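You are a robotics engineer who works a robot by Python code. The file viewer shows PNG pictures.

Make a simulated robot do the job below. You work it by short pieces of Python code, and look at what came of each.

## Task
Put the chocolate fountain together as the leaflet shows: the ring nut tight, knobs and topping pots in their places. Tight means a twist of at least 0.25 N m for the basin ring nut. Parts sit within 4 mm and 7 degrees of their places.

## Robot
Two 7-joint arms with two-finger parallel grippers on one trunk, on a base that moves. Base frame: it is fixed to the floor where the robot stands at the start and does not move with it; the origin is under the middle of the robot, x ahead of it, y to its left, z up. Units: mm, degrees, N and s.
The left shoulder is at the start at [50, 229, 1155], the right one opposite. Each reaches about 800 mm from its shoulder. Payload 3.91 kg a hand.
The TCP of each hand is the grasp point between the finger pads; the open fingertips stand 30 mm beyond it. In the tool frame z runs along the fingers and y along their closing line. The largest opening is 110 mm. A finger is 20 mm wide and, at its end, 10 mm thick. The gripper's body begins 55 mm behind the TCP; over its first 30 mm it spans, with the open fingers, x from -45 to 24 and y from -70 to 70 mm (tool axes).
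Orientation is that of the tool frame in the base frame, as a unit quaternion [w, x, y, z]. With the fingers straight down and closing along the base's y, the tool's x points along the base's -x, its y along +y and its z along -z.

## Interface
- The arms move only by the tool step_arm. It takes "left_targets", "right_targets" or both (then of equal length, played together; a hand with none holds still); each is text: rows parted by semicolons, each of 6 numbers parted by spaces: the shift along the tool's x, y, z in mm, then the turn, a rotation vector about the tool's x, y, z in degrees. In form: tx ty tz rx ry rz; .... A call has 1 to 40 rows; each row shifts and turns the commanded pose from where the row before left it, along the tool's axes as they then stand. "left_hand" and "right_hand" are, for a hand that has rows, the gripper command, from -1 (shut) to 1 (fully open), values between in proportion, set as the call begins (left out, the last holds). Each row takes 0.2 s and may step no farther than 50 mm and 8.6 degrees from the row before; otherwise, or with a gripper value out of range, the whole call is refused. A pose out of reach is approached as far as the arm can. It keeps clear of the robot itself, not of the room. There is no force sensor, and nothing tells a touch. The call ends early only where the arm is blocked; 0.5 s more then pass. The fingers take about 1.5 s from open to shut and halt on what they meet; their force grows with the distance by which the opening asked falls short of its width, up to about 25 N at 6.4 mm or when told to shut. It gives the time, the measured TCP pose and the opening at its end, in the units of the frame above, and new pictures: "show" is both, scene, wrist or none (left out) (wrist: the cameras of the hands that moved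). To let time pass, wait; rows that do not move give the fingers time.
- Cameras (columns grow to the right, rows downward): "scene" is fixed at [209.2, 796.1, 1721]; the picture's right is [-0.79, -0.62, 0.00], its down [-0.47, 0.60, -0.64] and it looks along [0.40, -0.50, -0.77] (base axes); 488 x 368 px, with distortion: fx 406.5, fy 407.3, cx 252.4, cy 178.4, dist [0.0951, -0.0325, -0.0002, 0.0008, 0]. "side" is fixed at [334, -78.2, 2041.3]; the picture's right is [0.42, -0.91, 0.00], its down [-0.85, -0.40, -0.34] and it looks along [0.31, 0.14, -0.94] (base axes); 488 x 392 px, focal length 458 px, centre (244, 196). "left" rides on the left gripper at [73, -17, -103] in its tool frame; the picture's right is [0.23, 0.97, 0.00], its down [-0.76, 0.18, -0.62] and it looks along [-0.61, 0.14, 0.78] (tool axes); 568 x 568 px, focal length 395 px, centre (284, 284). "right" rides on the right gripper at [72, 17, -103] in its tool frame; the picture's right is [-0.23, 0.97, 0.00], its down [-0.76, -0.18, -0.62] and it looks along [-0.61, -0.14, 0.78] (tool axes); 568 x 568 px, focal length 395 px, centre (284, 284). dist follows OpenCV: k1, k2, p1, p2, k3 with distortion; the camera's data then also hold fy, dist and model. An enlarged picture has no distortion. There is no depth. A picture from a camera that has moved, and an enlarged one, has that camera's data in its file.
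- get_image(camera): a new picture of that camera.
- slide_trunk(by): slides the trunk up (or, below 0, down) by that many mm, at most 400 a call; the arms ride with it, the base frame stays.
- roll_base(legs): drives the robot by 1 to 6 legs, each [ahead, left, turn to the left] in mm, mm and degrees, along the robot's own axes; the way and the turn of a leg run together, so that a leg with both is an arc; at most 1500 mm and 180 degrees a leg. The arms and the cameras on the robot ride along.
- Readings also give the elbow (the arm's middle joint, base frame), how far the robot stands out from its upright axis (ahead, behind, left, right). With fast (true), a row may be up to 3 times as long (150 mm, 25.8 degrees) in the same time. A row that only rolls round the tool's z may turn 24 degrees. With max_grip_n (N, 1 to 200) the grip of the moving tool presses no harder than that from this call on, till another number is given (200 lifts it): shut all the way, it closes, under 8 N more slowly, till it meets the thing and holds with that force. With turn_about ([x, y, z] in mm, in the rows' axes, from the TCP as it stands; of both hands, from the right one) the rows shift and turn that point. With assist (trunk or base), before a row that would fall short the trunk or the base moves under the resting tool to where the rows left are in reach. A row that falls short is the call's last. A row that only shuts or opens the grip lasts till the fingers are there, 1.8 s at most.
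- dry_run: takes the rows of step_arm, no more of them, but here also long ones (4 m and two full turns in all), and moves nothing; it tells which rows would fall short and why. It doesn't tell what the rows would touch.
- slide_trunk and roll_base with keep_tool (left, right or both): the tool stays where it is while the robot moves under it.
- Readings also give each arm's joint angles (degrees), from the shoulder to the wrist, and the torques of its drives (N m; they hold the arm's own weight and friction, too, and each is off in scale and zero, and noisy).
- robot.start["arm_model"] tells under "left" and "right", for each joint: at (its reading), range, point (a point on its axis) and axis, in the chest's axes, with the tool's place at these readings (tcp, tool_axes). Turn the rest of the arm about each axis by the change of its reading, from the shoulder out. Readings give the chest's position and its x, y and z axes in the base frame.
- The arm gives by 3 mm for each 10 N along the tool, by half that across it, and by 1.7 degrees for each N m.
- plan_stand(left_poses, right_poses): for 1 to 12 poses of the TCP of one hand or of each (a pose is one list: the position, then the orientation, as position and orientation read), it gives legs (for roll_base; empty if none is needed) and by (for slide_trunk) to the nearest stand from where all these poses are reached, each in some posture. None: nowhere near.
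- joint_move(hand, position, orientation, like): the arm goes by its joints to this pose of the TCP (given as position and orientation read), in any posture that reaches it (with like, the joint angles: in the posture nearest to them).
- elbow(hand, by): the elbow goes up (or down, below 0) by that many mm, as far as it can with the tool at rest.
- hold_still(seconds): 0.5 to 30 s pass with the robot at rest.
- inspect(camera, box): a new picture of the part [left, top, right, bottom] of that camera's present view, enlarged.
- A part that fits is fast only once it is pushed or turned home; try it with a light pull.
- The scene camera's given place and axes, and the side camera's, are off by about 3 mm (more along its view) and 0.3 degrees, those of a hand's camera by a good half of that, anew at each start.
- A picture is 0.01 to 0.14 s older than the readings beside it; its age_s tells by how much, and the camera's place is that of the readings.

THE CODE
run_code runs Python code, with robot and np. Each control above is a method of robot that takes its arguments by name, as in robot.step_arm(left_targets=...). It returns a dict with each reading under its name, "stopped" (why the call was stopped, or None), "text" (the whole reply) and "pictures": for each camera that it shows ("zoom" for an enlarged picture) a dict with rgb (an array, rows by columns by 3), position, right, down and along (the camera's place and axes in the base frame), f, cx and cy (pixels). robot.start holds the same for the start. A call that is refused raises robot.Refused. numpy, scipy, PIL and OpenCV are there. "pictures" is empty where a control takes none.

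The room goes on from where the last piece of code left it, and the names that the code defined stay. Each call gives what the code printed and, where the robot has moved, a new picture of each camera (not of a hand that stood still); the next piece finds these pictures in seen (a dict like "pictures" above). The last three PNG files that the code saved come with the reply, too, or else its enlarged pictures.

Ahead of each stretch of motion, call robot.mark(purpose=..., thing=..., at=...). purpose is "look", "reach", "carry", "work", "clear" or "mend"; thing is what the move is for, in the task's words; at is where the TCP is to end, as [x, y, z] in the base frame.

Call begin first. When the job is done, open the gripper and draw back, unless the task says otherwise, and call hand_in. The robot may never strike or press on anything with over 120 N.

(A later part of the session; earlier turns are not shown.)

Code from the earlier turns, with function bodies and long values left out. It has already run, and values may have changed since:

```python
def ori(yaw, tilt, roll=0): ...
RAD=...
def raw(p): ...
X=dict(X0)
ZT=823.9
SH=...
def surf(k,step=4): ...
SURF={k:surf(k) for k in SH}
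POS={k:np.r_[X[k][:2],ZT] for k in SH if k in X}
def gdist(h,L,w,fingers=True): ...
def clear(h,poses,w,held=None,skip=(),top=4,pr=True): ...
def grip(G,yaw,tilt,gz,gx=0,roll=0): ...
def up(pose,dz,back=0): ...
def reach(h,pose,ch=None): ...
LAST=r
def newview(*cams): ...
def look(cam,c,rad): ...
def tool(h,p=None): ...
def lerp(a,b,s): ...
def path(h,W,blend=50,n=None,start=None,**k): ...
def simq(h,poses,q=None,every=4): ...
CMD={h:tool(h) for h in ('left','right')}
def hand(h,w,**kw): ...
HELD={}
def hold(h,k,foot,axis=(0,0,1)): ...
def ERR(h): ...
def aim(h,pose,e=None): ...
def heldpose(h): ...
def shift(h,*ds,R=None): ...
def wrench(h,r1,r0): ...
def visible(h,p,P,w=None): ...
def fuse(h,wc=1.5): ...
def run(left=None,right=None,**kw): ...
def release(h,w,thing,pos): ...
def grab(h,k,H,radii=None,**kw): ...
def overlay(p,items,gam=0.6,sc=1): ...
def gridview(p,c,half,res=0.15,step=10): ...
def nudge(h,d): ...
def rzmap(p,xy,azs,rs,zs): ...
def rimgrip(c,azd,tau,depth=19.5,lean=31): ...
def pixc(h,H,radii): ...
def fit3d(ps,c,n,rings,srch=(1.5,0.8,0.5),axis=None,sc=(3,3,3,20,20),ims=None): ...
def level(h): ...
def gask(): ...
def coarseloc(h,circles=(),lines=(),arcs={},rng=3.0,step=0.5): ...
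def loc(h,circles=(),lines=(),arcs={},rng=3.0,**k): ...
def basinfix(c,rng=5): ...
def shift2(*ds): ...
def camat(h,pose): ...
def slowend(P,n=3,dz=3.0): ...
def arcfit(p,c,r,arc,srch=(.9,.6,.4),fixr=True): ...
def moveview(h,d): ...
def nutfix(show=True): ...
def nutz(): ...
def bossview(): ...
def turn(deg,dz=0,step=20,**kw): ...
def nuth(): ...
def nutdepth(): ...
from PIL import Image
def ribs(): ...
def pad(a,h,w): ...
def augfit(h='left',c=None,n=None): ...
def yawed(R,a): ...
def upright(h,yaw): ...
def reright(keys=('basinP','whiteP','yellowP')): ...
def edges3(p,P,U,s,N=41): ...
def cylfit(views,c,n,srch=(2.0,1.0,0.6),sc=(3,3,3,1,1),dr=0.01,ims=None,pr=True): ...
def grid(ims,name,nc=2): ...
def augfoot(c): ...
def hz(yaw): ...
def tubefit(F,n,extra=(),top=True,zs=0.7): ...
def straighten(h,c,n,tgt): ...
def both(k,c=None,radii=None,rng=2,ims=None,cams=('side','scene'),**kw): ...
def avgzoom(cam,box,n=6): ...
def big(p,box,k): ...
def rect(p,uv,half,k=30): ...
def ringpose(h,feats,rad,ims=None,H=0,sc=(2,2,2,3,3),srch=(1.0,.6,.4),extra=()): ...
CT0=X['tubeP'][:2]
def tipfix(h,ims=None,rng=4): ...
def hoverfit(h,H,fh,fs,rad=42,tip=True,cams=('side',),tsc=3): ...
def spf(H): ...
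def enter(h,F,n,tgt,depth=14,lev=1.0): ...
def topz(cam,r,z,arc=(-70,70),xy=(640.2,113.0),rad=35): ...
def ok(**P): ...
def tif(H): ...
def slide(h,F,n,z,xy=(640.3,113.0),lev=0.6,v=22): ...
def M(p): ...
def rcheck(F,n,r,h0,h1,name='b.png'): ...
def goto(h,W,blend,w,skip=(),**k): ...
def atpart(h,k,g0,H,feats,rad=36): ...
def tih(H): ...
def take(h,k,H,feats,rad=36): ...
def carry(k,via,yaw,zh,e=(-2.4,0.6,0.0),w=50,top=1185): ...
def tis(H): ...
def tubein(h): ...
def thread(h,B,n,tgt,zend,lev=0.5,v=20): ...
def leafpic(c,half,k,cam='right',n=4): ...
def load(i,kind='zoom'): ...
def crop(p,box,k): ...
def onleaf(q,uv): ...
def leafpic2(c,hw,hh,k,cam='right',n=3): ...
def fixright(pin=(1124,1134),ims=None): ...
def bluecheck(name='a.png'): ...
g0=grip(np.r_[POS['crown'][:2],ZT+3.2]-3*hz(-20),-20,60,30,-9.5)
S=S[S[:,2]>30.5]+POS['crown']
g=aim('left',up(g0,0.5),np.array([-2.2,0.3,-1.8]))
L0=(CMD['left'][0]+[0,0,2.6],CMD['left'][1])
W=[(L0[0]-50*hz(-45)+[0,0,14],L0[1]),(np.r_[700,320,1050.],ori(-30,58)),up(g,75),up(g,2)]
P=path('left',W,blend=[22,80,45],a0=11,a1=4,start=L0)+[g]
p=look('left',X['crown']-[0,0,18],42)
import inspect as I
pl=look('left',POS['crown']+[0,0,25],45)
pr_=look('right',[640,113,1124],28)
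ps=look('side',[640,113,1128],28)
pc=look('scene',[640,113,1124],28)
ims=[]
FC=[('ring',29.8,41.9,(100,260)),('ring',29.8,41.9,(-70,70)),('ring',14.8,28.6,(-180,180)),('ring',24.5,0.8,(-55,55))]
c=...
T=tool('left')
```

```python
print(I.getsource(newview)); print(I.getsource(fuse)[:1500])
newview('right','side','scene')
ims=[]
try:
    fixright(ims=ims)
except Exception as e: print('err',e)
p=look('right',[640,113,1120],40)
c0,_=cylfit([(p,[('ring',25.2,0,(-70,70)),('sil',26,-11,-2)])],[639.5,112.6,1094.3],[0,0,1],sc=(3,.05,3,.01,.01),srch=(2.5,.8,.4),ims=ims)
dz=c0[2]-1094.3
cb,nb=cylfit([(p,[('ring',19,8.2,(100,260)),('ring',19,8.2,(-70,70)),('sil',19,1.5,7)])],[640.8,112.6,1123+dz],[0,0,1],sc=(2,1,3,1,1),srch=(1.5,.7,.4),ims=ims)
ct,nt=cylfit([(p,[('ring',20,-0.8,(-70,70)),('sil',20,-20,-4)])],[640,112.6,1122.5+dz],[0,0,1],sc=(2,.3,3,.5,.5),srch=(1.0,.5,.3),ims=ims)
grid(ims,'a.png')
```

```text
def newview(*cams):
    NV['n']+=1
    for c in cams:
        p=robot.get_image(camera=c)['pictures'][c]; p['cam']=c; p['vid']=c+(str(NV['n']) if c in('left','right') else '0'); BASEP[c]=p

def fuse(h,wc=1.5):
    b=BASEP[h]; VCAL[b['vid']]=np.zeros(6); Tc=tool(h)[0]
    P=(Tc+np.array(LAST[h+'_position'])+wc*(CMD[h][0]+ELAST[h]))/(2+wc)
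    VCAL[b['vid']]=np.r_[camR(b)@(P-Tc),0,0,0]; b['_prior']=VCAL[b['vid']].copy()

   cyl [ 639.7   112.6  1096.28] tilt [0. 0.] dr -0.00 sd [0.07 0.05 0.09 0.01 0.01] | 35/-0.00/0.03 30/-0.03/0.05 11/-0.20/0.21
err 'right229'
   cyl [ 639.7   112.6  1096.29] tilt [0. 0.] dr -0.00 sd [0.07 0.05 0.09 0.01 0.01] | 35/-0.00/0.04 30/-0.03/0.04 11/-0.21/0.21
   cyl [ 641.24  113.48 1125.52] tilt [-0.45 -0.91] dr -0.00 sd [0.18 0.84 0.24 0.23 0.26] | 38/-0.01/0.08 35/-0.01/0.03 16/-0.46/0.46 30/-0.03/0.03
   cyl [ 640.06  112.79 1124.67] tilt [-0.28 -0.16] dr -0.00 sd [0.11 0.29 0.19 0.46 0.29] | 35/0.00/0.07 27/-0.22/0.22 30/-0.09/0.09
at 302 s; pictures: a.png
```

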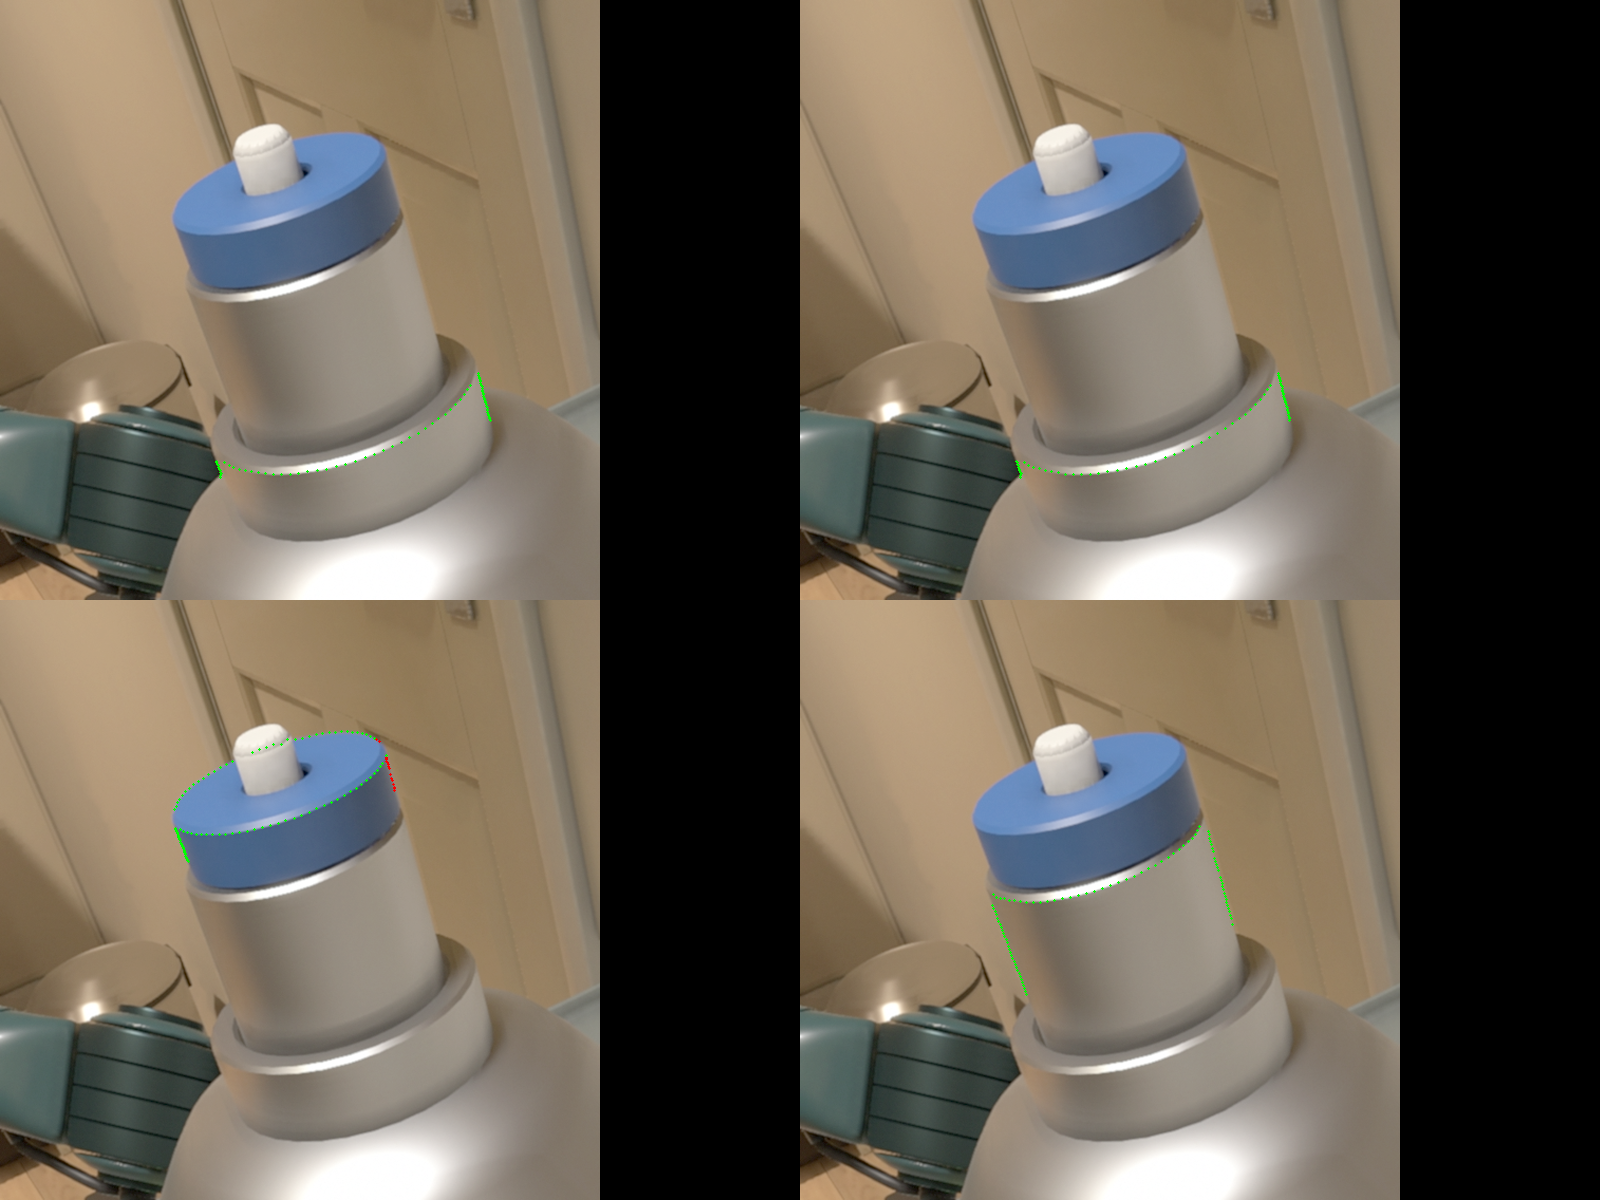

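```python
ims=[]
pv=[look(c,[640,113,1110],40) for c in ('side','scene')]
c1,_=cylfit([(p,[('ring',25.2,0,(-90,90)),('sil',26,-11,-2)]) for p in pv],[639.5,112.6,1095],[0,0,1],sc=(3,3,3,.01,.01),srch=(2,.8,.4),ims=ims)
c2,_=cylfit([(p,[('ring',19,8.2,(100,260)),('ring',19,8.2,(-70,70))]) for p in pv],[640.8,112.6,1123.5],[0,0,1],sc=(3,3,3,.01,.01),srch=(1.5,.8,.4),ims=ims)
c3,_=cylfit([(p,[('ring',20,-0.8,(-70,70))]) for p in pv],[640,112.6,1123.3],[0,0,1],sc=(3,3,3,.01,.01),srch=(1.0,.5,.3),ims=ims)
grid(ims,'a.png')
print({k:v for k,v in X.items() if k in('tubeP','augtipP')}, CT0)
```

```text
cyl [ 640.07  113.22 1094.62] tilt [0. 0.] dr -0.00 sd [0.07 0.06 0.14 0.01 0.01] | 41/0.16/0.19 30/-0.18/0.18 24/-0.14/0.14 31/-0.05/0.15 16/0.05/0.09 22/-0.24/0.24
   cyl [ 640.98  112.52 1124.26] tilt [0. 0.] dr -0.00 sd [0.09 0.08 0.11 0.01 0.01] | 37/0.10/0.12 34/0.02/0.05 40/0.08/0.12 34/0.03/0.08
   cyl [ 639.98  112.86 1123.57] tilt [-0.  0.] dr -0.00 sd [0.1  0.11 0.14 0.01 0.01] | 19/-0.01/0.05 30/0.02/0.09
{'augtipP': array([ 640.3 ,  112.6 , 1139.95]), 'tubeP': array([ 639.7,  112.6, 1121. ])} [640.3  113.05]
at 302 s; pictures: a.png
```

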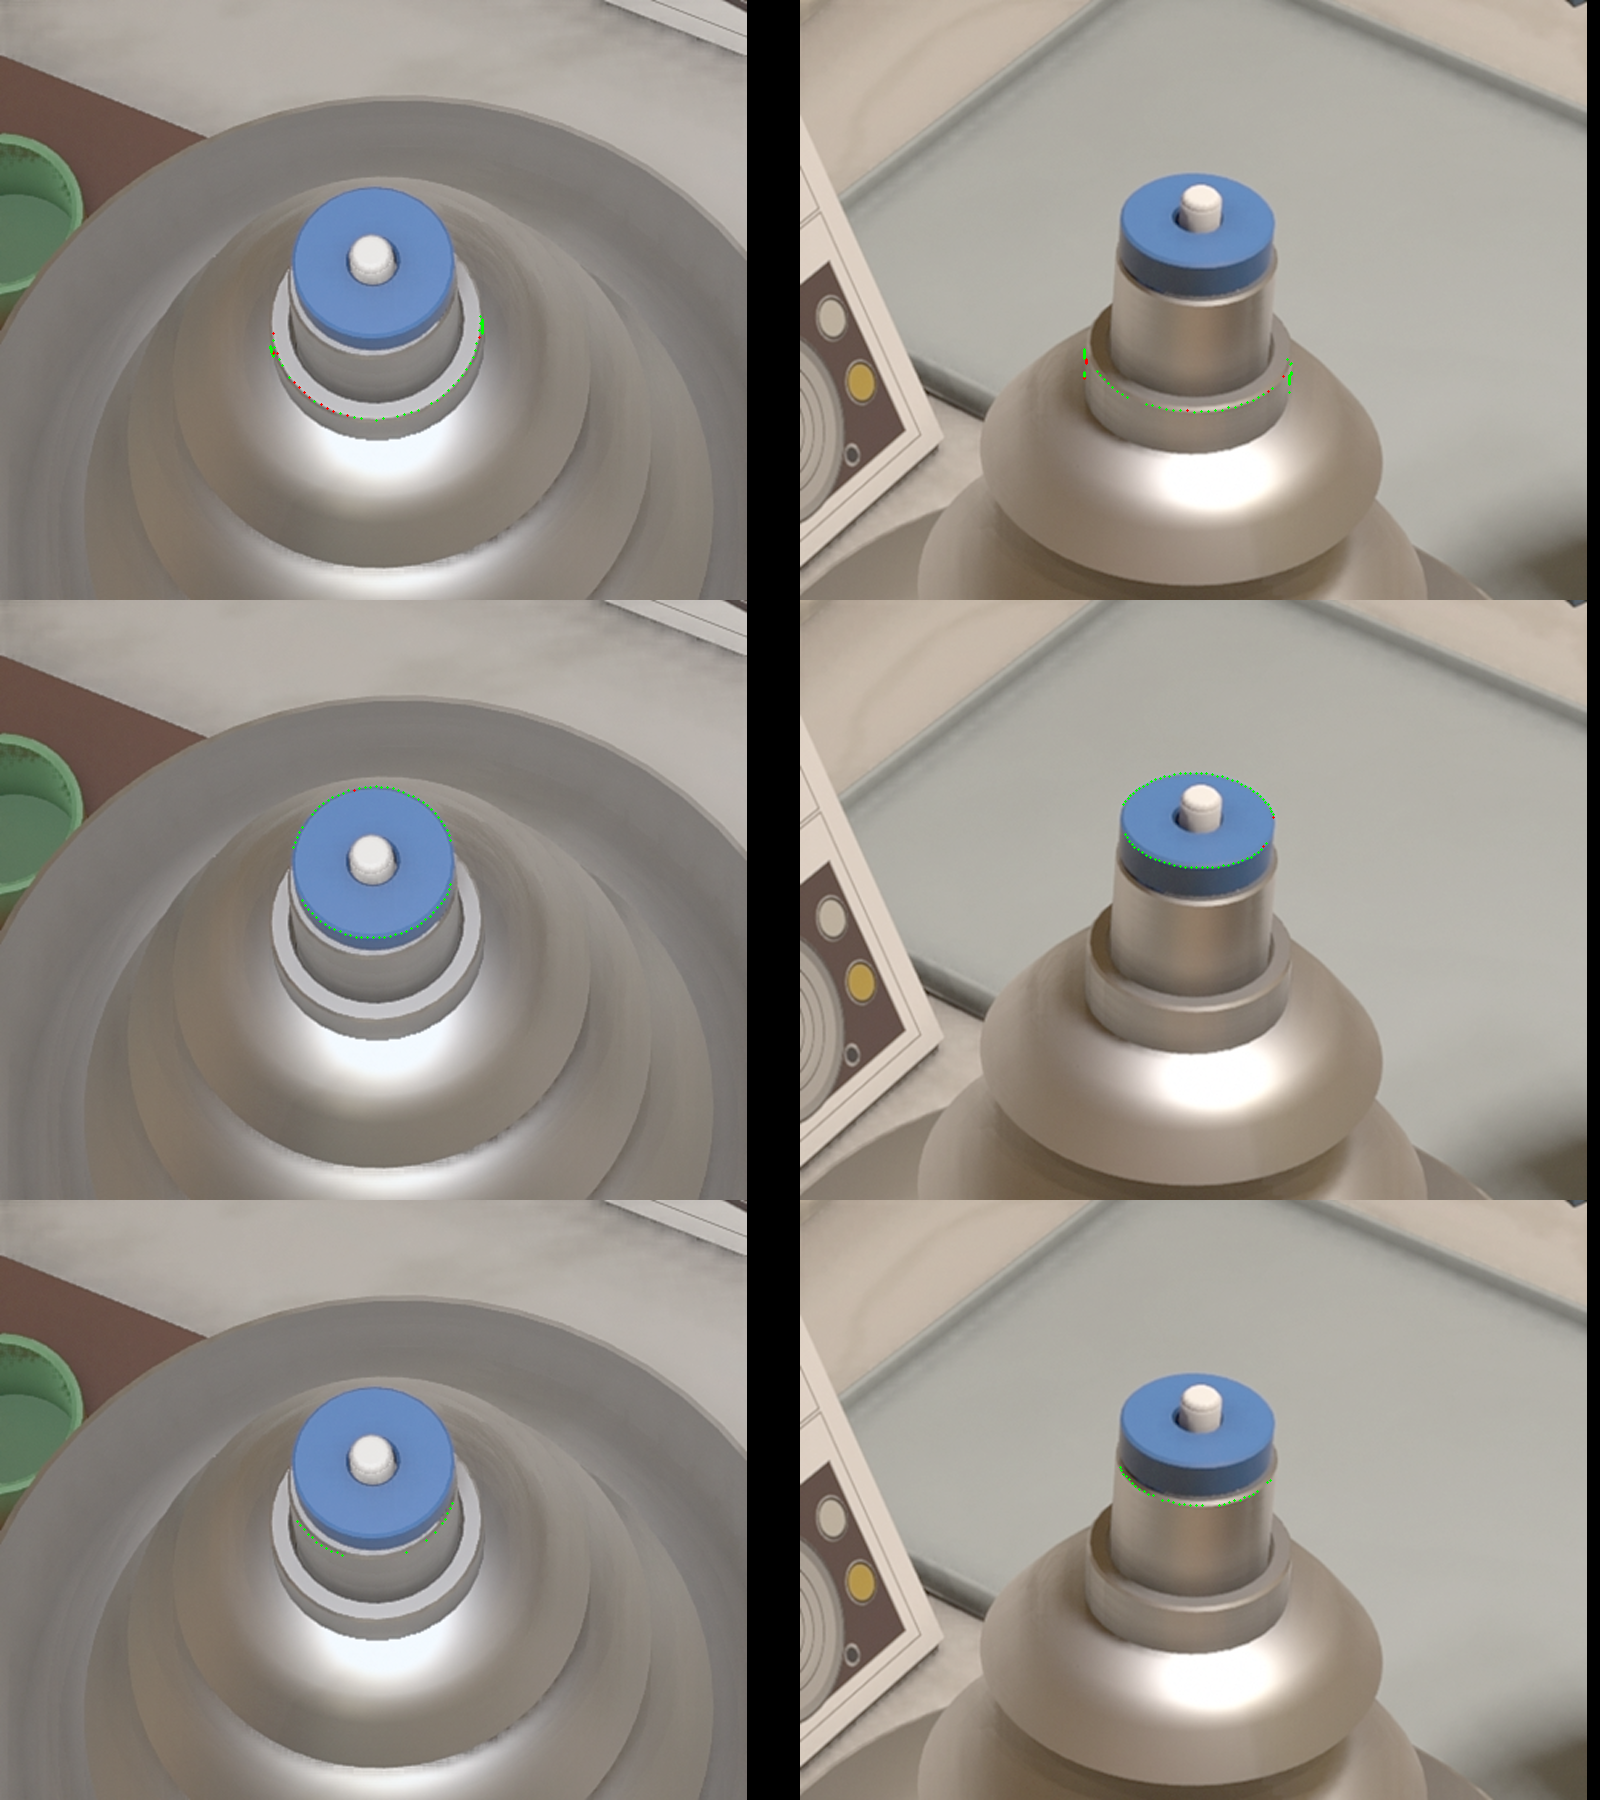

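```python
X['tubeP']=np.array([640.0,112.8,1123.3])
T=tool('left'); d=T[1]@((c-T[0])@T[1]-(POS['crown']-g0[0])@g0[1]); print(d)
d[2]=min(d[2],0.0)
robot.mark(purpose='reach',thing='crown',at=[float(v) for v in np.round(T[0]+d)])
run(left=shift('left',d,d),wl=0)
run(left=[CMD['left']]*3) if LAST['left_grip_width']>50 else None
newview('side','scene')
ims=[]
c,nn=cylfit([(look('left',POS['crown']+[0,0,25],45),FC)],POS['crown'],[0,0,1],sc=(2,2,2,1,1),srch=(1.8,.7,.4),ims=ims)
T=tool('left'); print('in tool',(c-T[0])@T[1],'wanted',(POS['crown']-g0[0])@g0[1])
ims+= [pad(overlay(p,[],sc=600/p['rgb'].shape[0]),600,800) for p in (look(k,POS['crown']+[0,0,25],55) for k in('side','scene'))]
grid(ims,'a.png')
```

```text
[-0.23  2.37  0.53]
left n 2 t 303.2 tcp [786.97 404.76 850.12] -cmd [-1.23 -1.5  -1.92] [-0.27  0.17 -0.44] w 47.3 
   q [  81.   58. -102.   95. -150.   20.   62.] elb [402.9, 625.2, 1042.7] chest z 1079.2 tq [11.41, 1.05, 5.71, -0.1, -0.18, -0.35, -0.05]
   cyl [809.28 396.28 823.13] tilt [ 0.25 -0.11] dr -0.00 sd [0.15 0.13 0.16 0.21 0.18] | 40/-0.03/0.04 35/0.01/0.03 85/0.07/0.07 27/-0.03/0.08
in tool [-11.4    0.01  34.18] wanted [-10.77  -0.    34.2 ]
at 303 s; pictures: scene, left, side, a.png
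```

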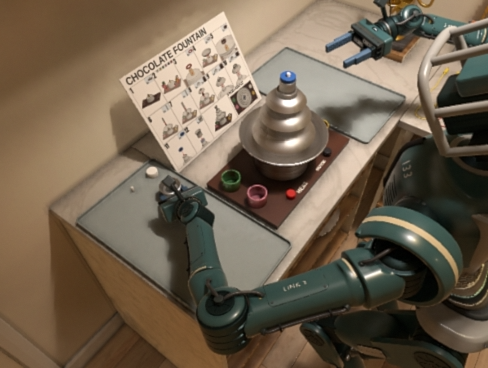

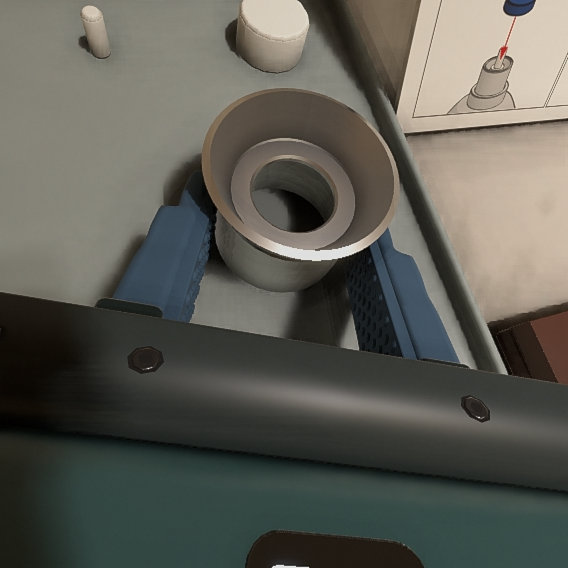

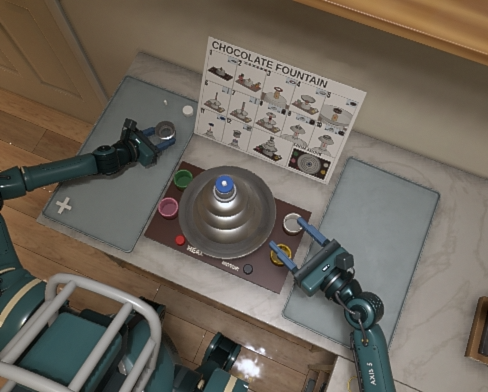

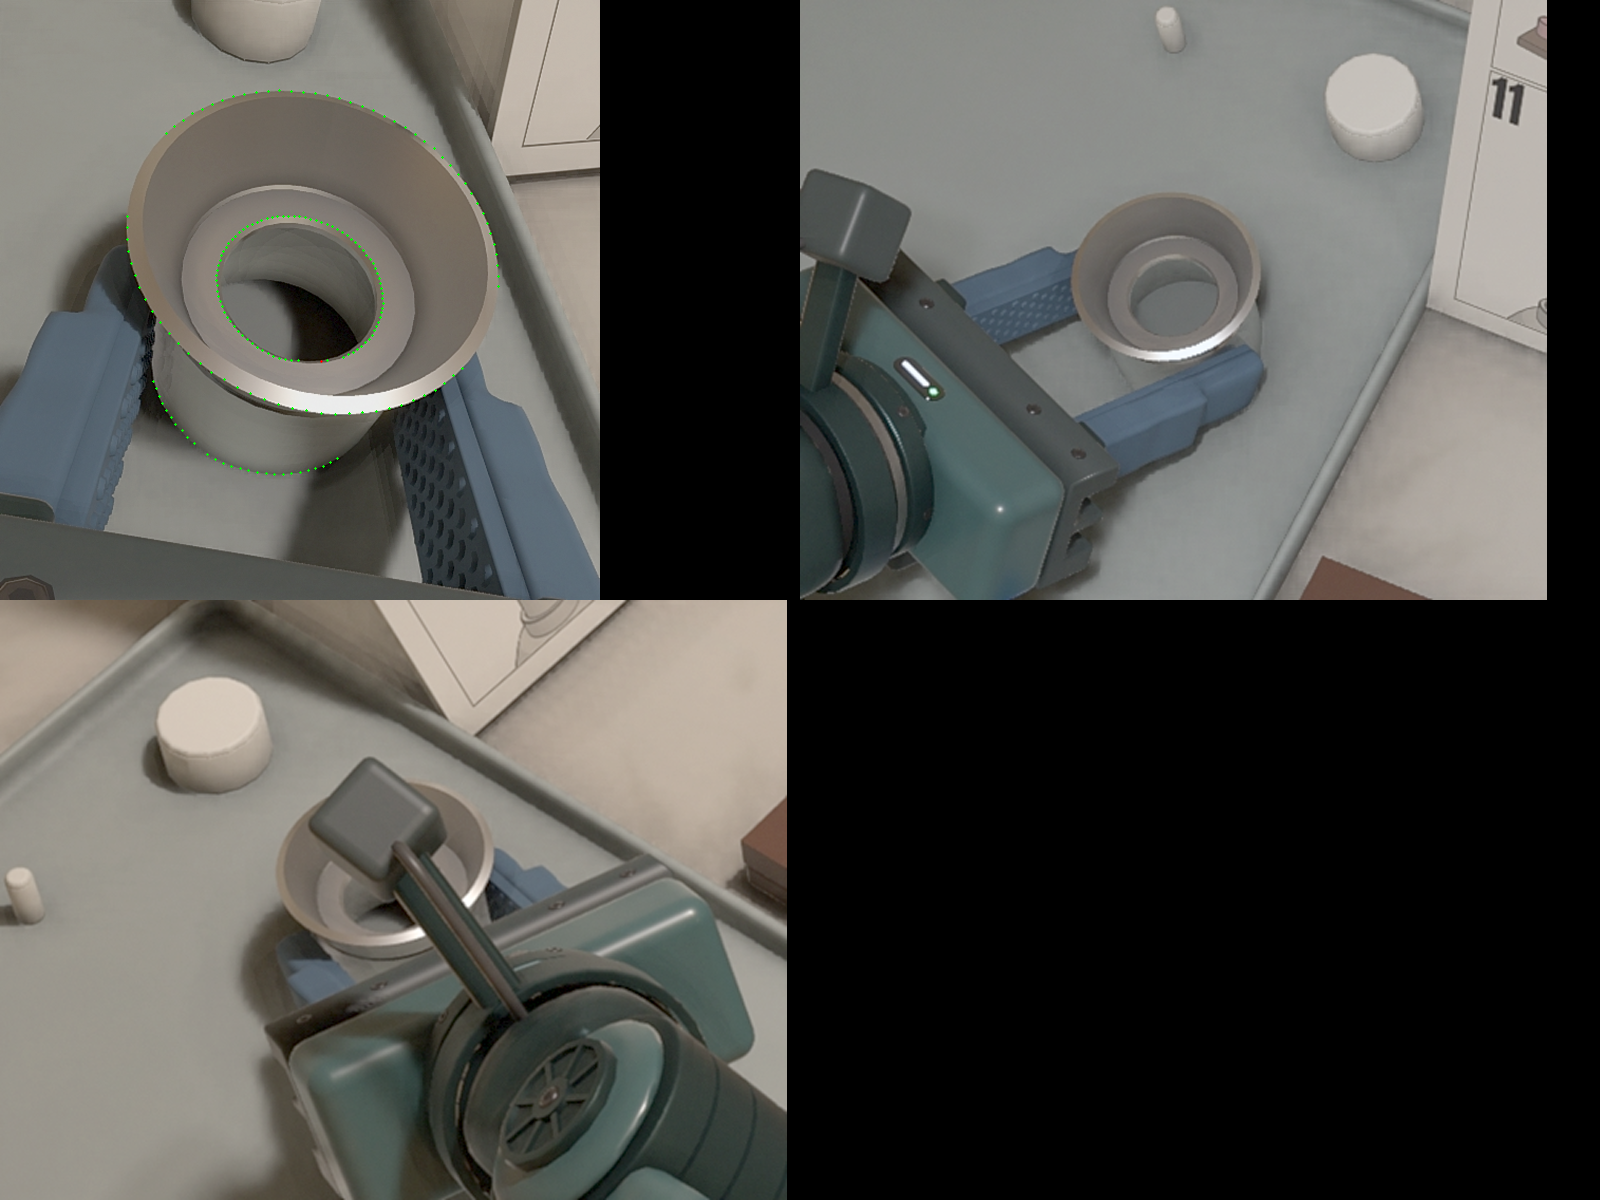

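```python
hold('left','crown',c,nn*0.5+np.r_[0,0,.5])
P,Rh=carry('crown',[735,290,1140],-25,1138,e=(-3,0.5,-1),w=48,top=1190)
print(P[-1][0])
```

```text
held ('crown', array([-11.4 ,   0.01,  34.18]), array([ 0.87,  0.01, -0.5 ]))
  clear left tray 12.8 @0; auger 43.7 held@13; blue 46.3 held@12; leaflet 51.9 held@0; tube 56.6 held@12; plate 61.3 fing+@0
[array([811., 398., 833.]), array([811., 398., 850.]), array([809., 396., 876.]), array([803., 387., 910.]), array([792., 371., 948.]), array([781., 355., 987.]), array([ 769.,  339., 1025.]), array([ 757.,  321., 1064.]), array([ 743.,  299., 1098.]), array([ 727.,  271., 1128.]), array([ 709.,  238., 1151.]), array([ 689.,  201., 1165.]), array([ 672.,  168., 1175.]), array([ 658.,  140., 1182.]), array([ 647.,  119., 1177.]), array([ 643.,  113., 1160.]), array([ 643.,  113., 1148.]), array([ 643.,  113., 1143.]), array([ 643.,  113., 1140.]), array([ 643.,  113., 1139.])]
   left 20 rows ok, reach 365.0 437.0
[ 626.49  129.59 1165.93]
at 303 s; pictures: scene, side
```

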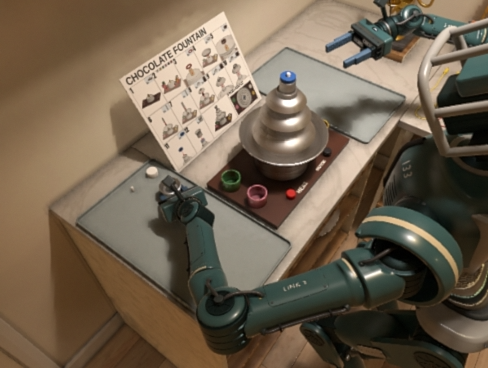

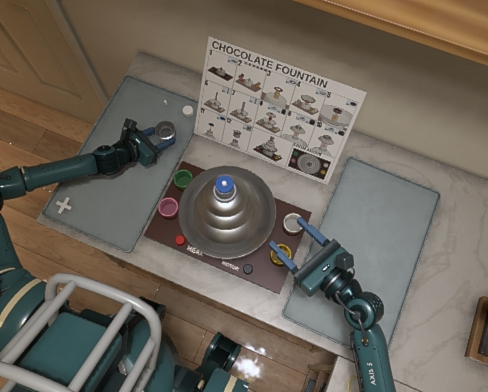

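```python
robot.mark(purpose='carry',thing='crown',at=[623.5,130,1135])
run(left=P)
newview('side','scene','right'); fuse('right')
F,n=heldpose('left'); print(F,np.degrees(n[:2]))
grid([pad(overlay(p,[],sc=600/p['rgb'].shape[0]),600,800) for p in (look(k,F+[0,0,12],50) for k in('left','right','side','scene'))],'a.png')
```

```text
left n 20 t 307.5 tcp [ 623.15  129.   1164.19] -cmd [-3.34 -0.59 -1.74] [ 0.09  0.37 -0.14] w 47.3 
   q [130.  35. -97. 115. -97.  44.  52.] elb [430.6, 535.6, 1241.1] chest z 1074.4 tq [9.26, 0.42, 5.09, -4.27, -0.67, -0.7, -0.01]
[ 639.74  111.96 1137.12] [ 0.37 -0.09]
at 308 s; pictures: scene, left, side, a.png
```

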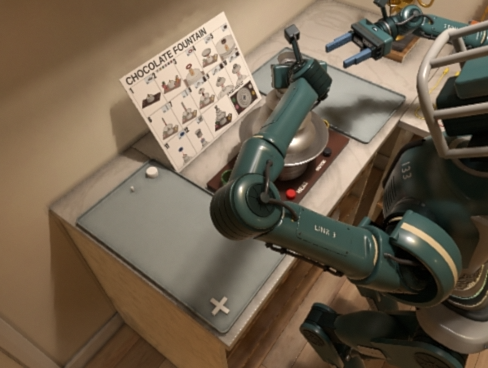

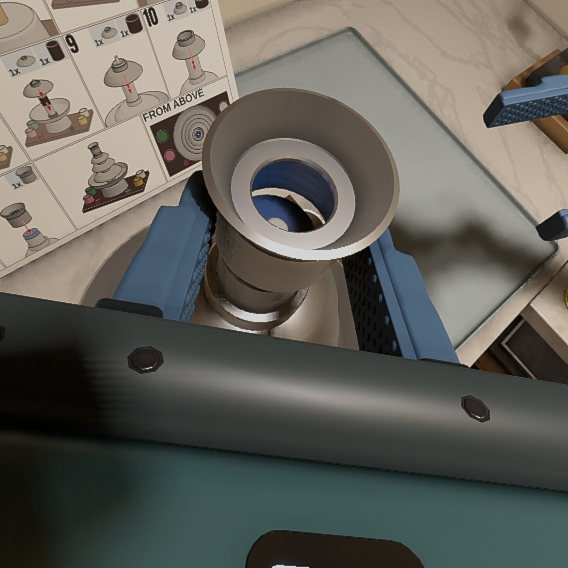

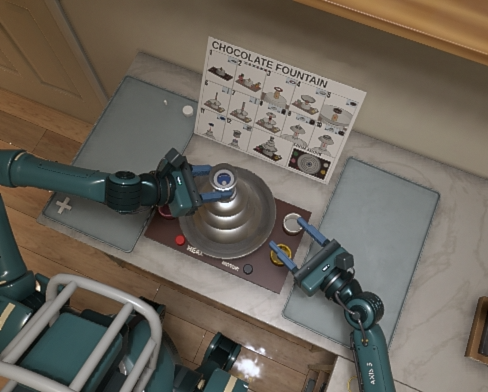

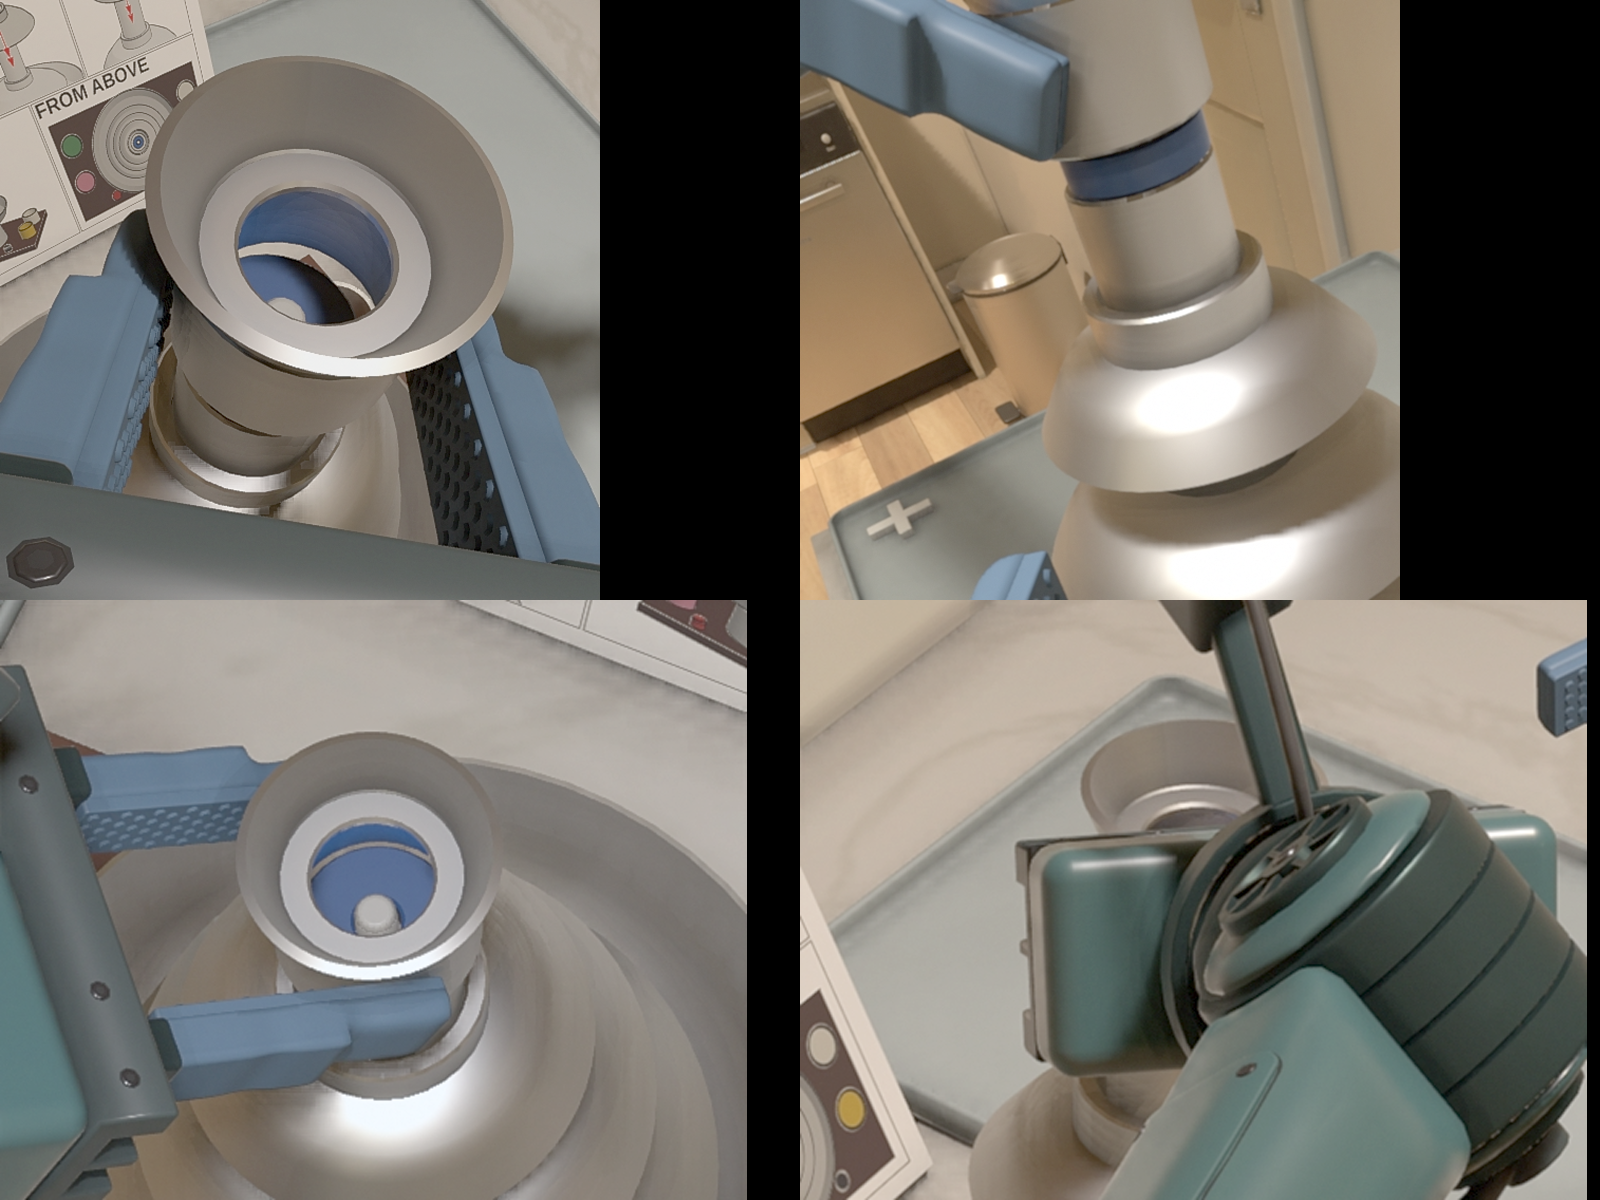

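```python
ims=[]
fixright()
F,n=heldpose('left'); T=tool('left')
cl,nl=cylfit([(look('left',F+25*n,45),FC)],F,n,sc=(2,2,2,2,2),srch=(1.2,.7,.4),ims=ims)
print('in tool',(cl-T[0])@T[1],HELD['left'][1])
HELD['left']=('crown',(cl-T[0])@T[1],nl@T[1])
FS=[('ring',29.8,41.9,(100,260)),('ring',29.8,41.9,(-70,70)),('ring',14.8,28.6,(-180,180))]
ps=look('side',F+25*n,45); pr_=look('right',F+5*n,45); pc=look('scene',F+38*n,40)
cs,ns=cylfit([(ps,FS),(pr_,[('ring',24.5,0.8,(-10,75)),('sil',24.5,2,20,1),]),(pc,[('ring',29.8,41.9,(120,240))])],cl,nl,sc=(3,3,3,.3,.3),srch=(1.8,.8,.4),ims=ims)
ct,nt=cylfit([(pr_,[('ring',20,-0.8,(-70,70)),('sil',20,-20,-4)])],X['tubeP'],[0,0,1],sc=(2,.3,3,.05,.05),srch=(1.0,.5,.3),ims=ims)
grid(ims,'a.png')
```

```text
cyl [ 639.76  112.6  1095.35] tilt [ 0. -0.] dr -0.00 sd [0.07 0.05 0.09 0.01 0.01] | 35/0.00/0.05 29/-0.03/0.04 10/-0.30/0.30
   cyl [ 639.87  111.96 1137.1 ] tilt [ 0.35 -0.23] dr -0.00 sd [0.14 0.14 0.16 0.18 0.22] | 40/-0.02/0.04 35/0.00/0.03 90/0.07/0.07 27/-0.04/0.07
in tool [-11.37  -0.08  34.26] [-11.4    0.01  34.18]
   cyl [ 638.59  111.75 1136.48] tilt [ 0.66 -0.31] dr -0.00 sd [0.1  0.14 0.09 0.22 0.15] | 39/-0.02/0.06 35/-0.01/0.05 87/0.10/0.13 19/-0.13/0.13 23/-0.12/0.12 20/-0.12/0.14
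   cyl [ 639.94  112.99 1122.6 ] tilt [-0. -0.] dr -0.00 sd [0.11 0.29 0.14 0.05 0.05] | 35/0.02/0.06 30/-0.11/0.11 22/-0.20/0.20
at 308 s; pictures: a.png
```

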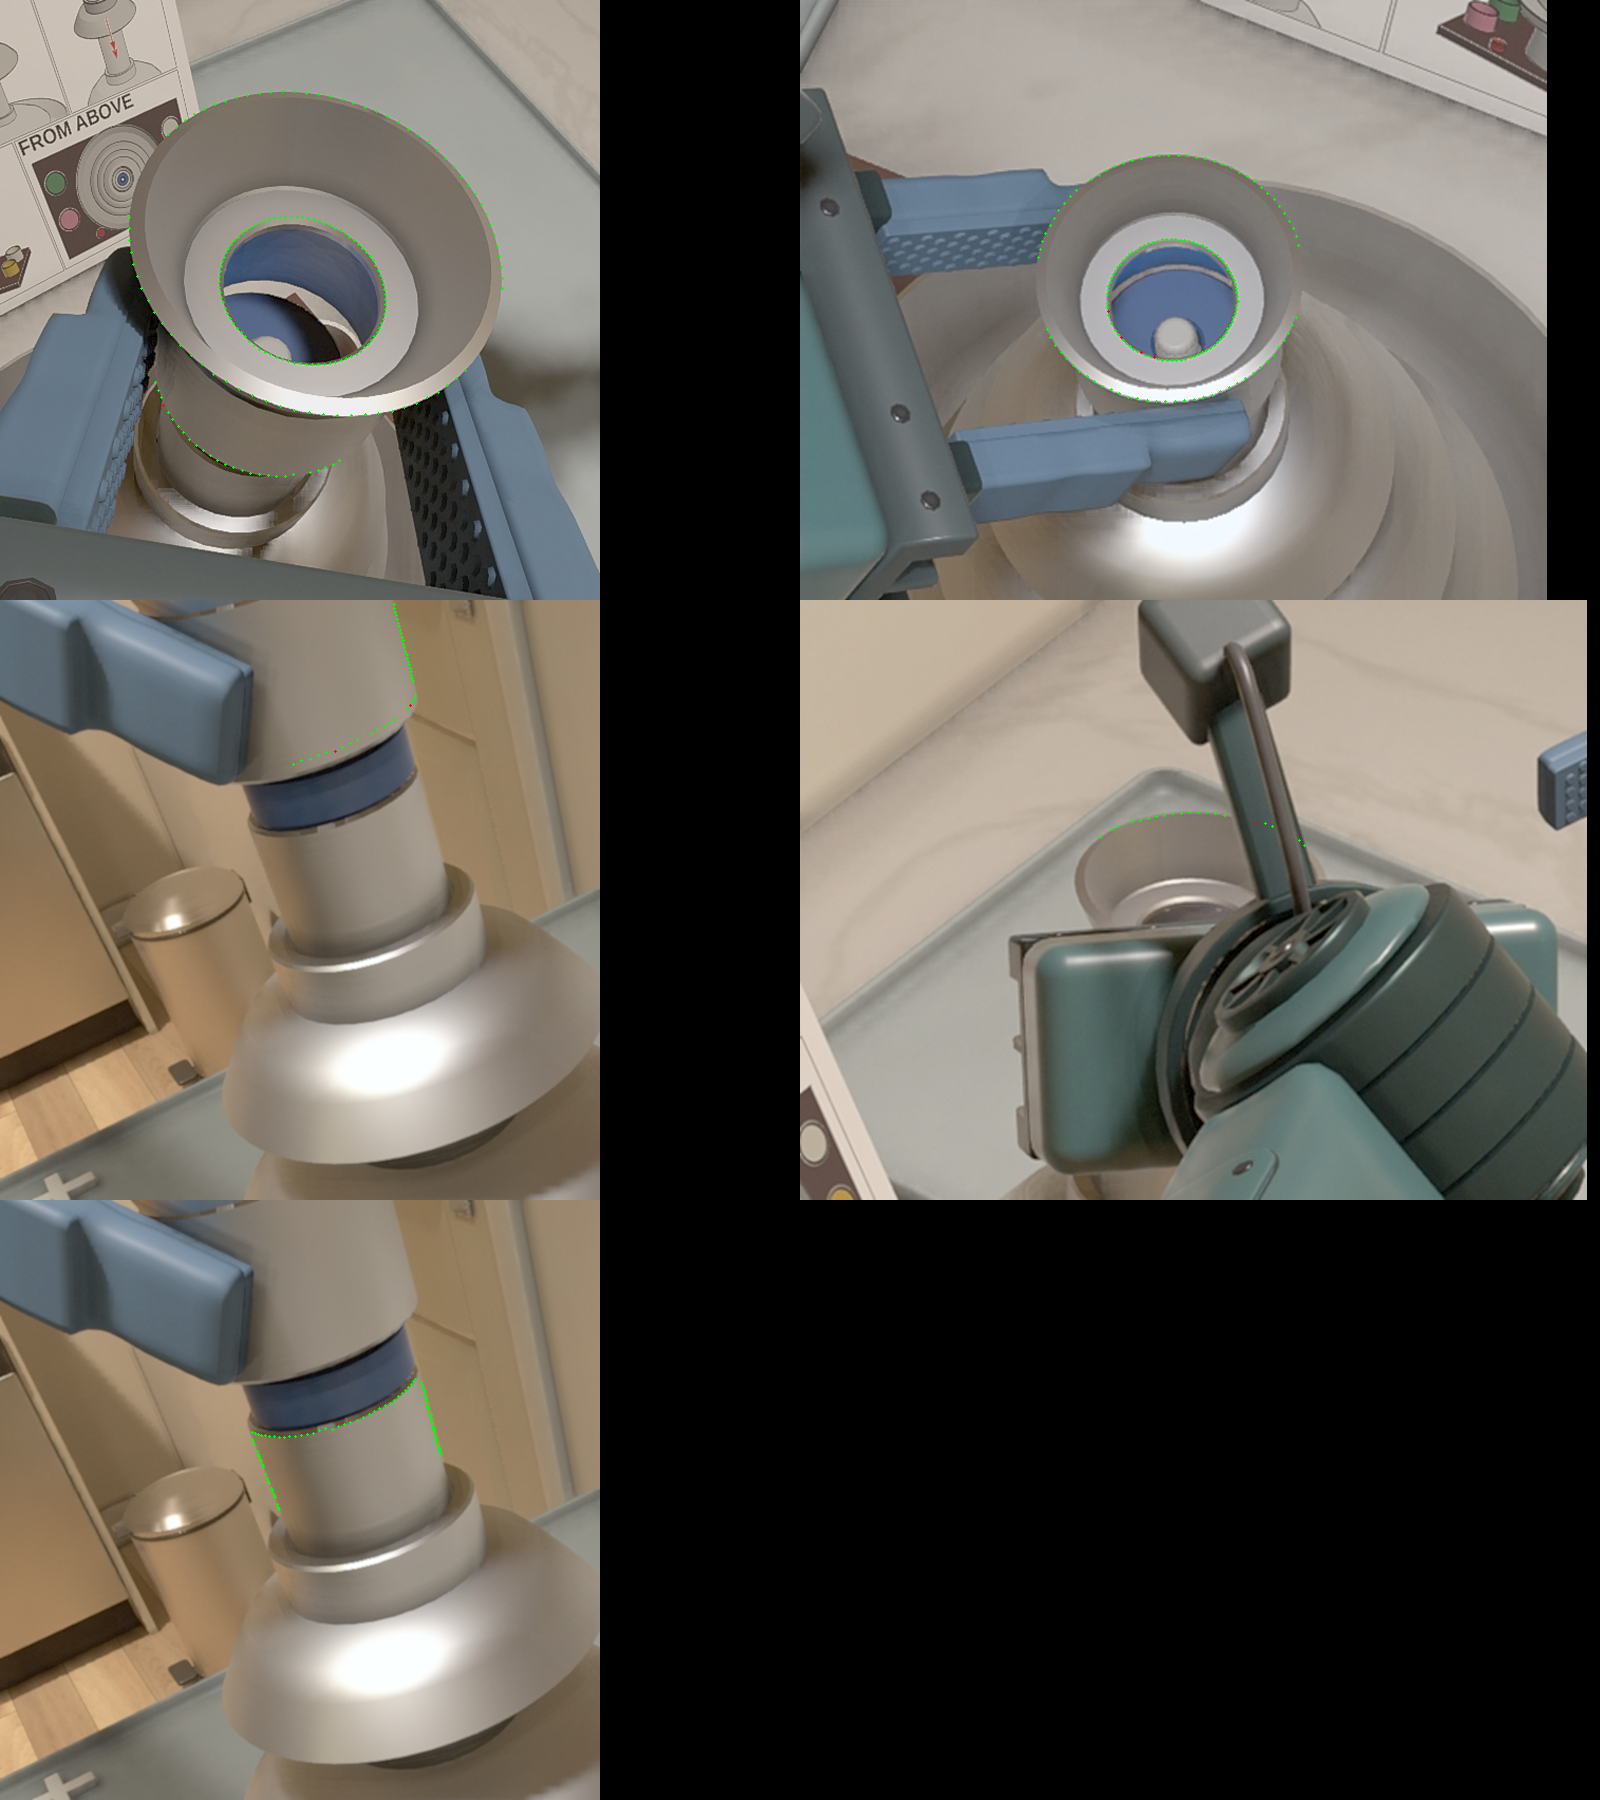

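```python
ims=[]
moveview('left',cs-cl)
pl=look('left',[640,113,1125],45)
a,_=cylfit([(pl,[('ring',25.2,0,(-80,60)),('sil',20,3,22)])],[640.0,113.0,1094.5],[0,0,1],sc=(3,3,.3,.01,.01),srch=(1.8,.8,.4),ims=ims)
b,_=cylfit([(pl,[('ring',19,8.2,(150,230))])],[641.0,112.5,1124.0],[0,0,1],sc=(3,3,.3,.01,.01),srch=(1.5,.8,.4),ims=ims)
grid(ims,'a.png'); print(heldpose('left'),ERR('left'))
```

```text
cyl [ 639.94  112.56 1094.56] tilt [0. 0.] dr 0.00 sd [0.08 0.1  0.29 0.01 0.01] | 35/0.02/0.05 26/0.04/0.15 28/0.08/0.14
   cyl [ 640.68  112.64 1124.  ] tilt [ 0. -0.] dr 0.00 sd [0.23 0.27 0.3  0.01 0.01] | 18/0.00/0.05
(array([ 638.59,  111.75, 1136.48]), array([ 0.01, -0.  ,  1.  ])) [-4.62 -0.79 -2.36]
at 308 s; pictures: a.png
```

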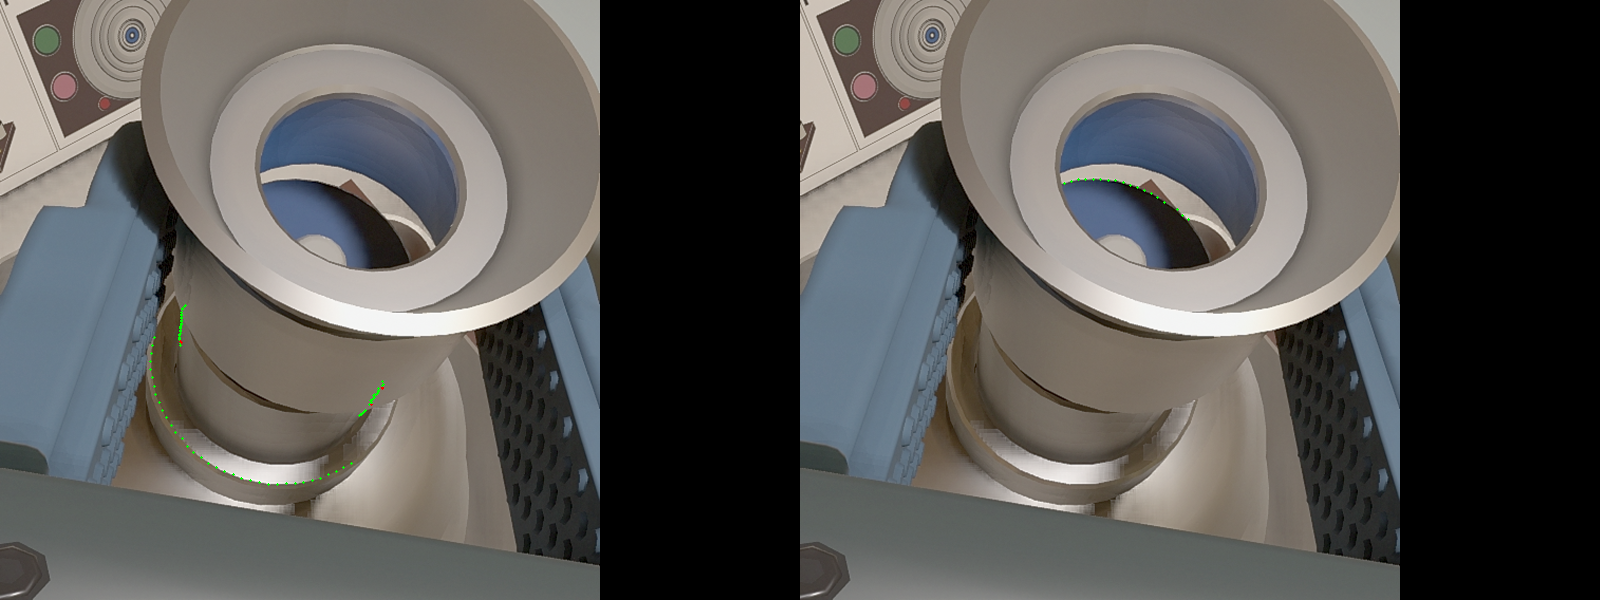

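```python
F,n=heldpose('left'); n=(n+ns)/2; n/=np.linalg.norm(n)
g=straighten('left',F,n*0.7+np.r_[0,0,0.3],np.r_[640.4,112.75,F[2]])
zs=[0.3,1.5,4,7,10,12.5,15,18,22,25.5,28,29.3]
P=[up(g,-z) for z in zs]; P[0]=lerp(CMD['left'],P[0],0.8)
ok(left=P); r0=LAST
robot.mark(purpose='carry',thing='crown',at=[623.5,129.5,1135])
run(left=P); print('  force',wrench('left',LAST,r0))
newview('side','scene','right'); fuse('right'); fixright()
F,n=heldpose('left'); print(F,np.degrees(n[:2]))
grid([pad(overlay(p,[],sc=600/p['rgb'].shape[0]),600,800) for p in (look(k,F+[0,0,15],50) for k in('left','right','side','scene'))],'a.png')
```

```text
left 12 rows ok, reach 351.0 364.0
left n 12 t 310.2 tcp [ 623.98  130.67 1135.16] -cmd [-4.14 -0.01 -1.33] [-0.22  0.41 -0.25] w 47.3 
   q [ 126.   36.  -99.  118. -104.   42.   56.] elb [436.9, 540.4, 1224.7] chest z 1074.4 tq [9.85, 0.94, 4.97, -4.46, -0.64, -0.18, -0.09]
  force [ 1.28 -3.95 -0.43]
   cyl [ 639.86  112.6  1095.29] tilt [ 0. -0.] dr -0.00 sd [0.07 0.05 0.09 0.01 0.01] | 35/-0.01/0.07 30/-0.02/0.03 7/-0.26/0.26
[ 640.81  113.37 1108.32] [0.04 0.26]
at 310 s; pictures: scene, left, side, a.png
```

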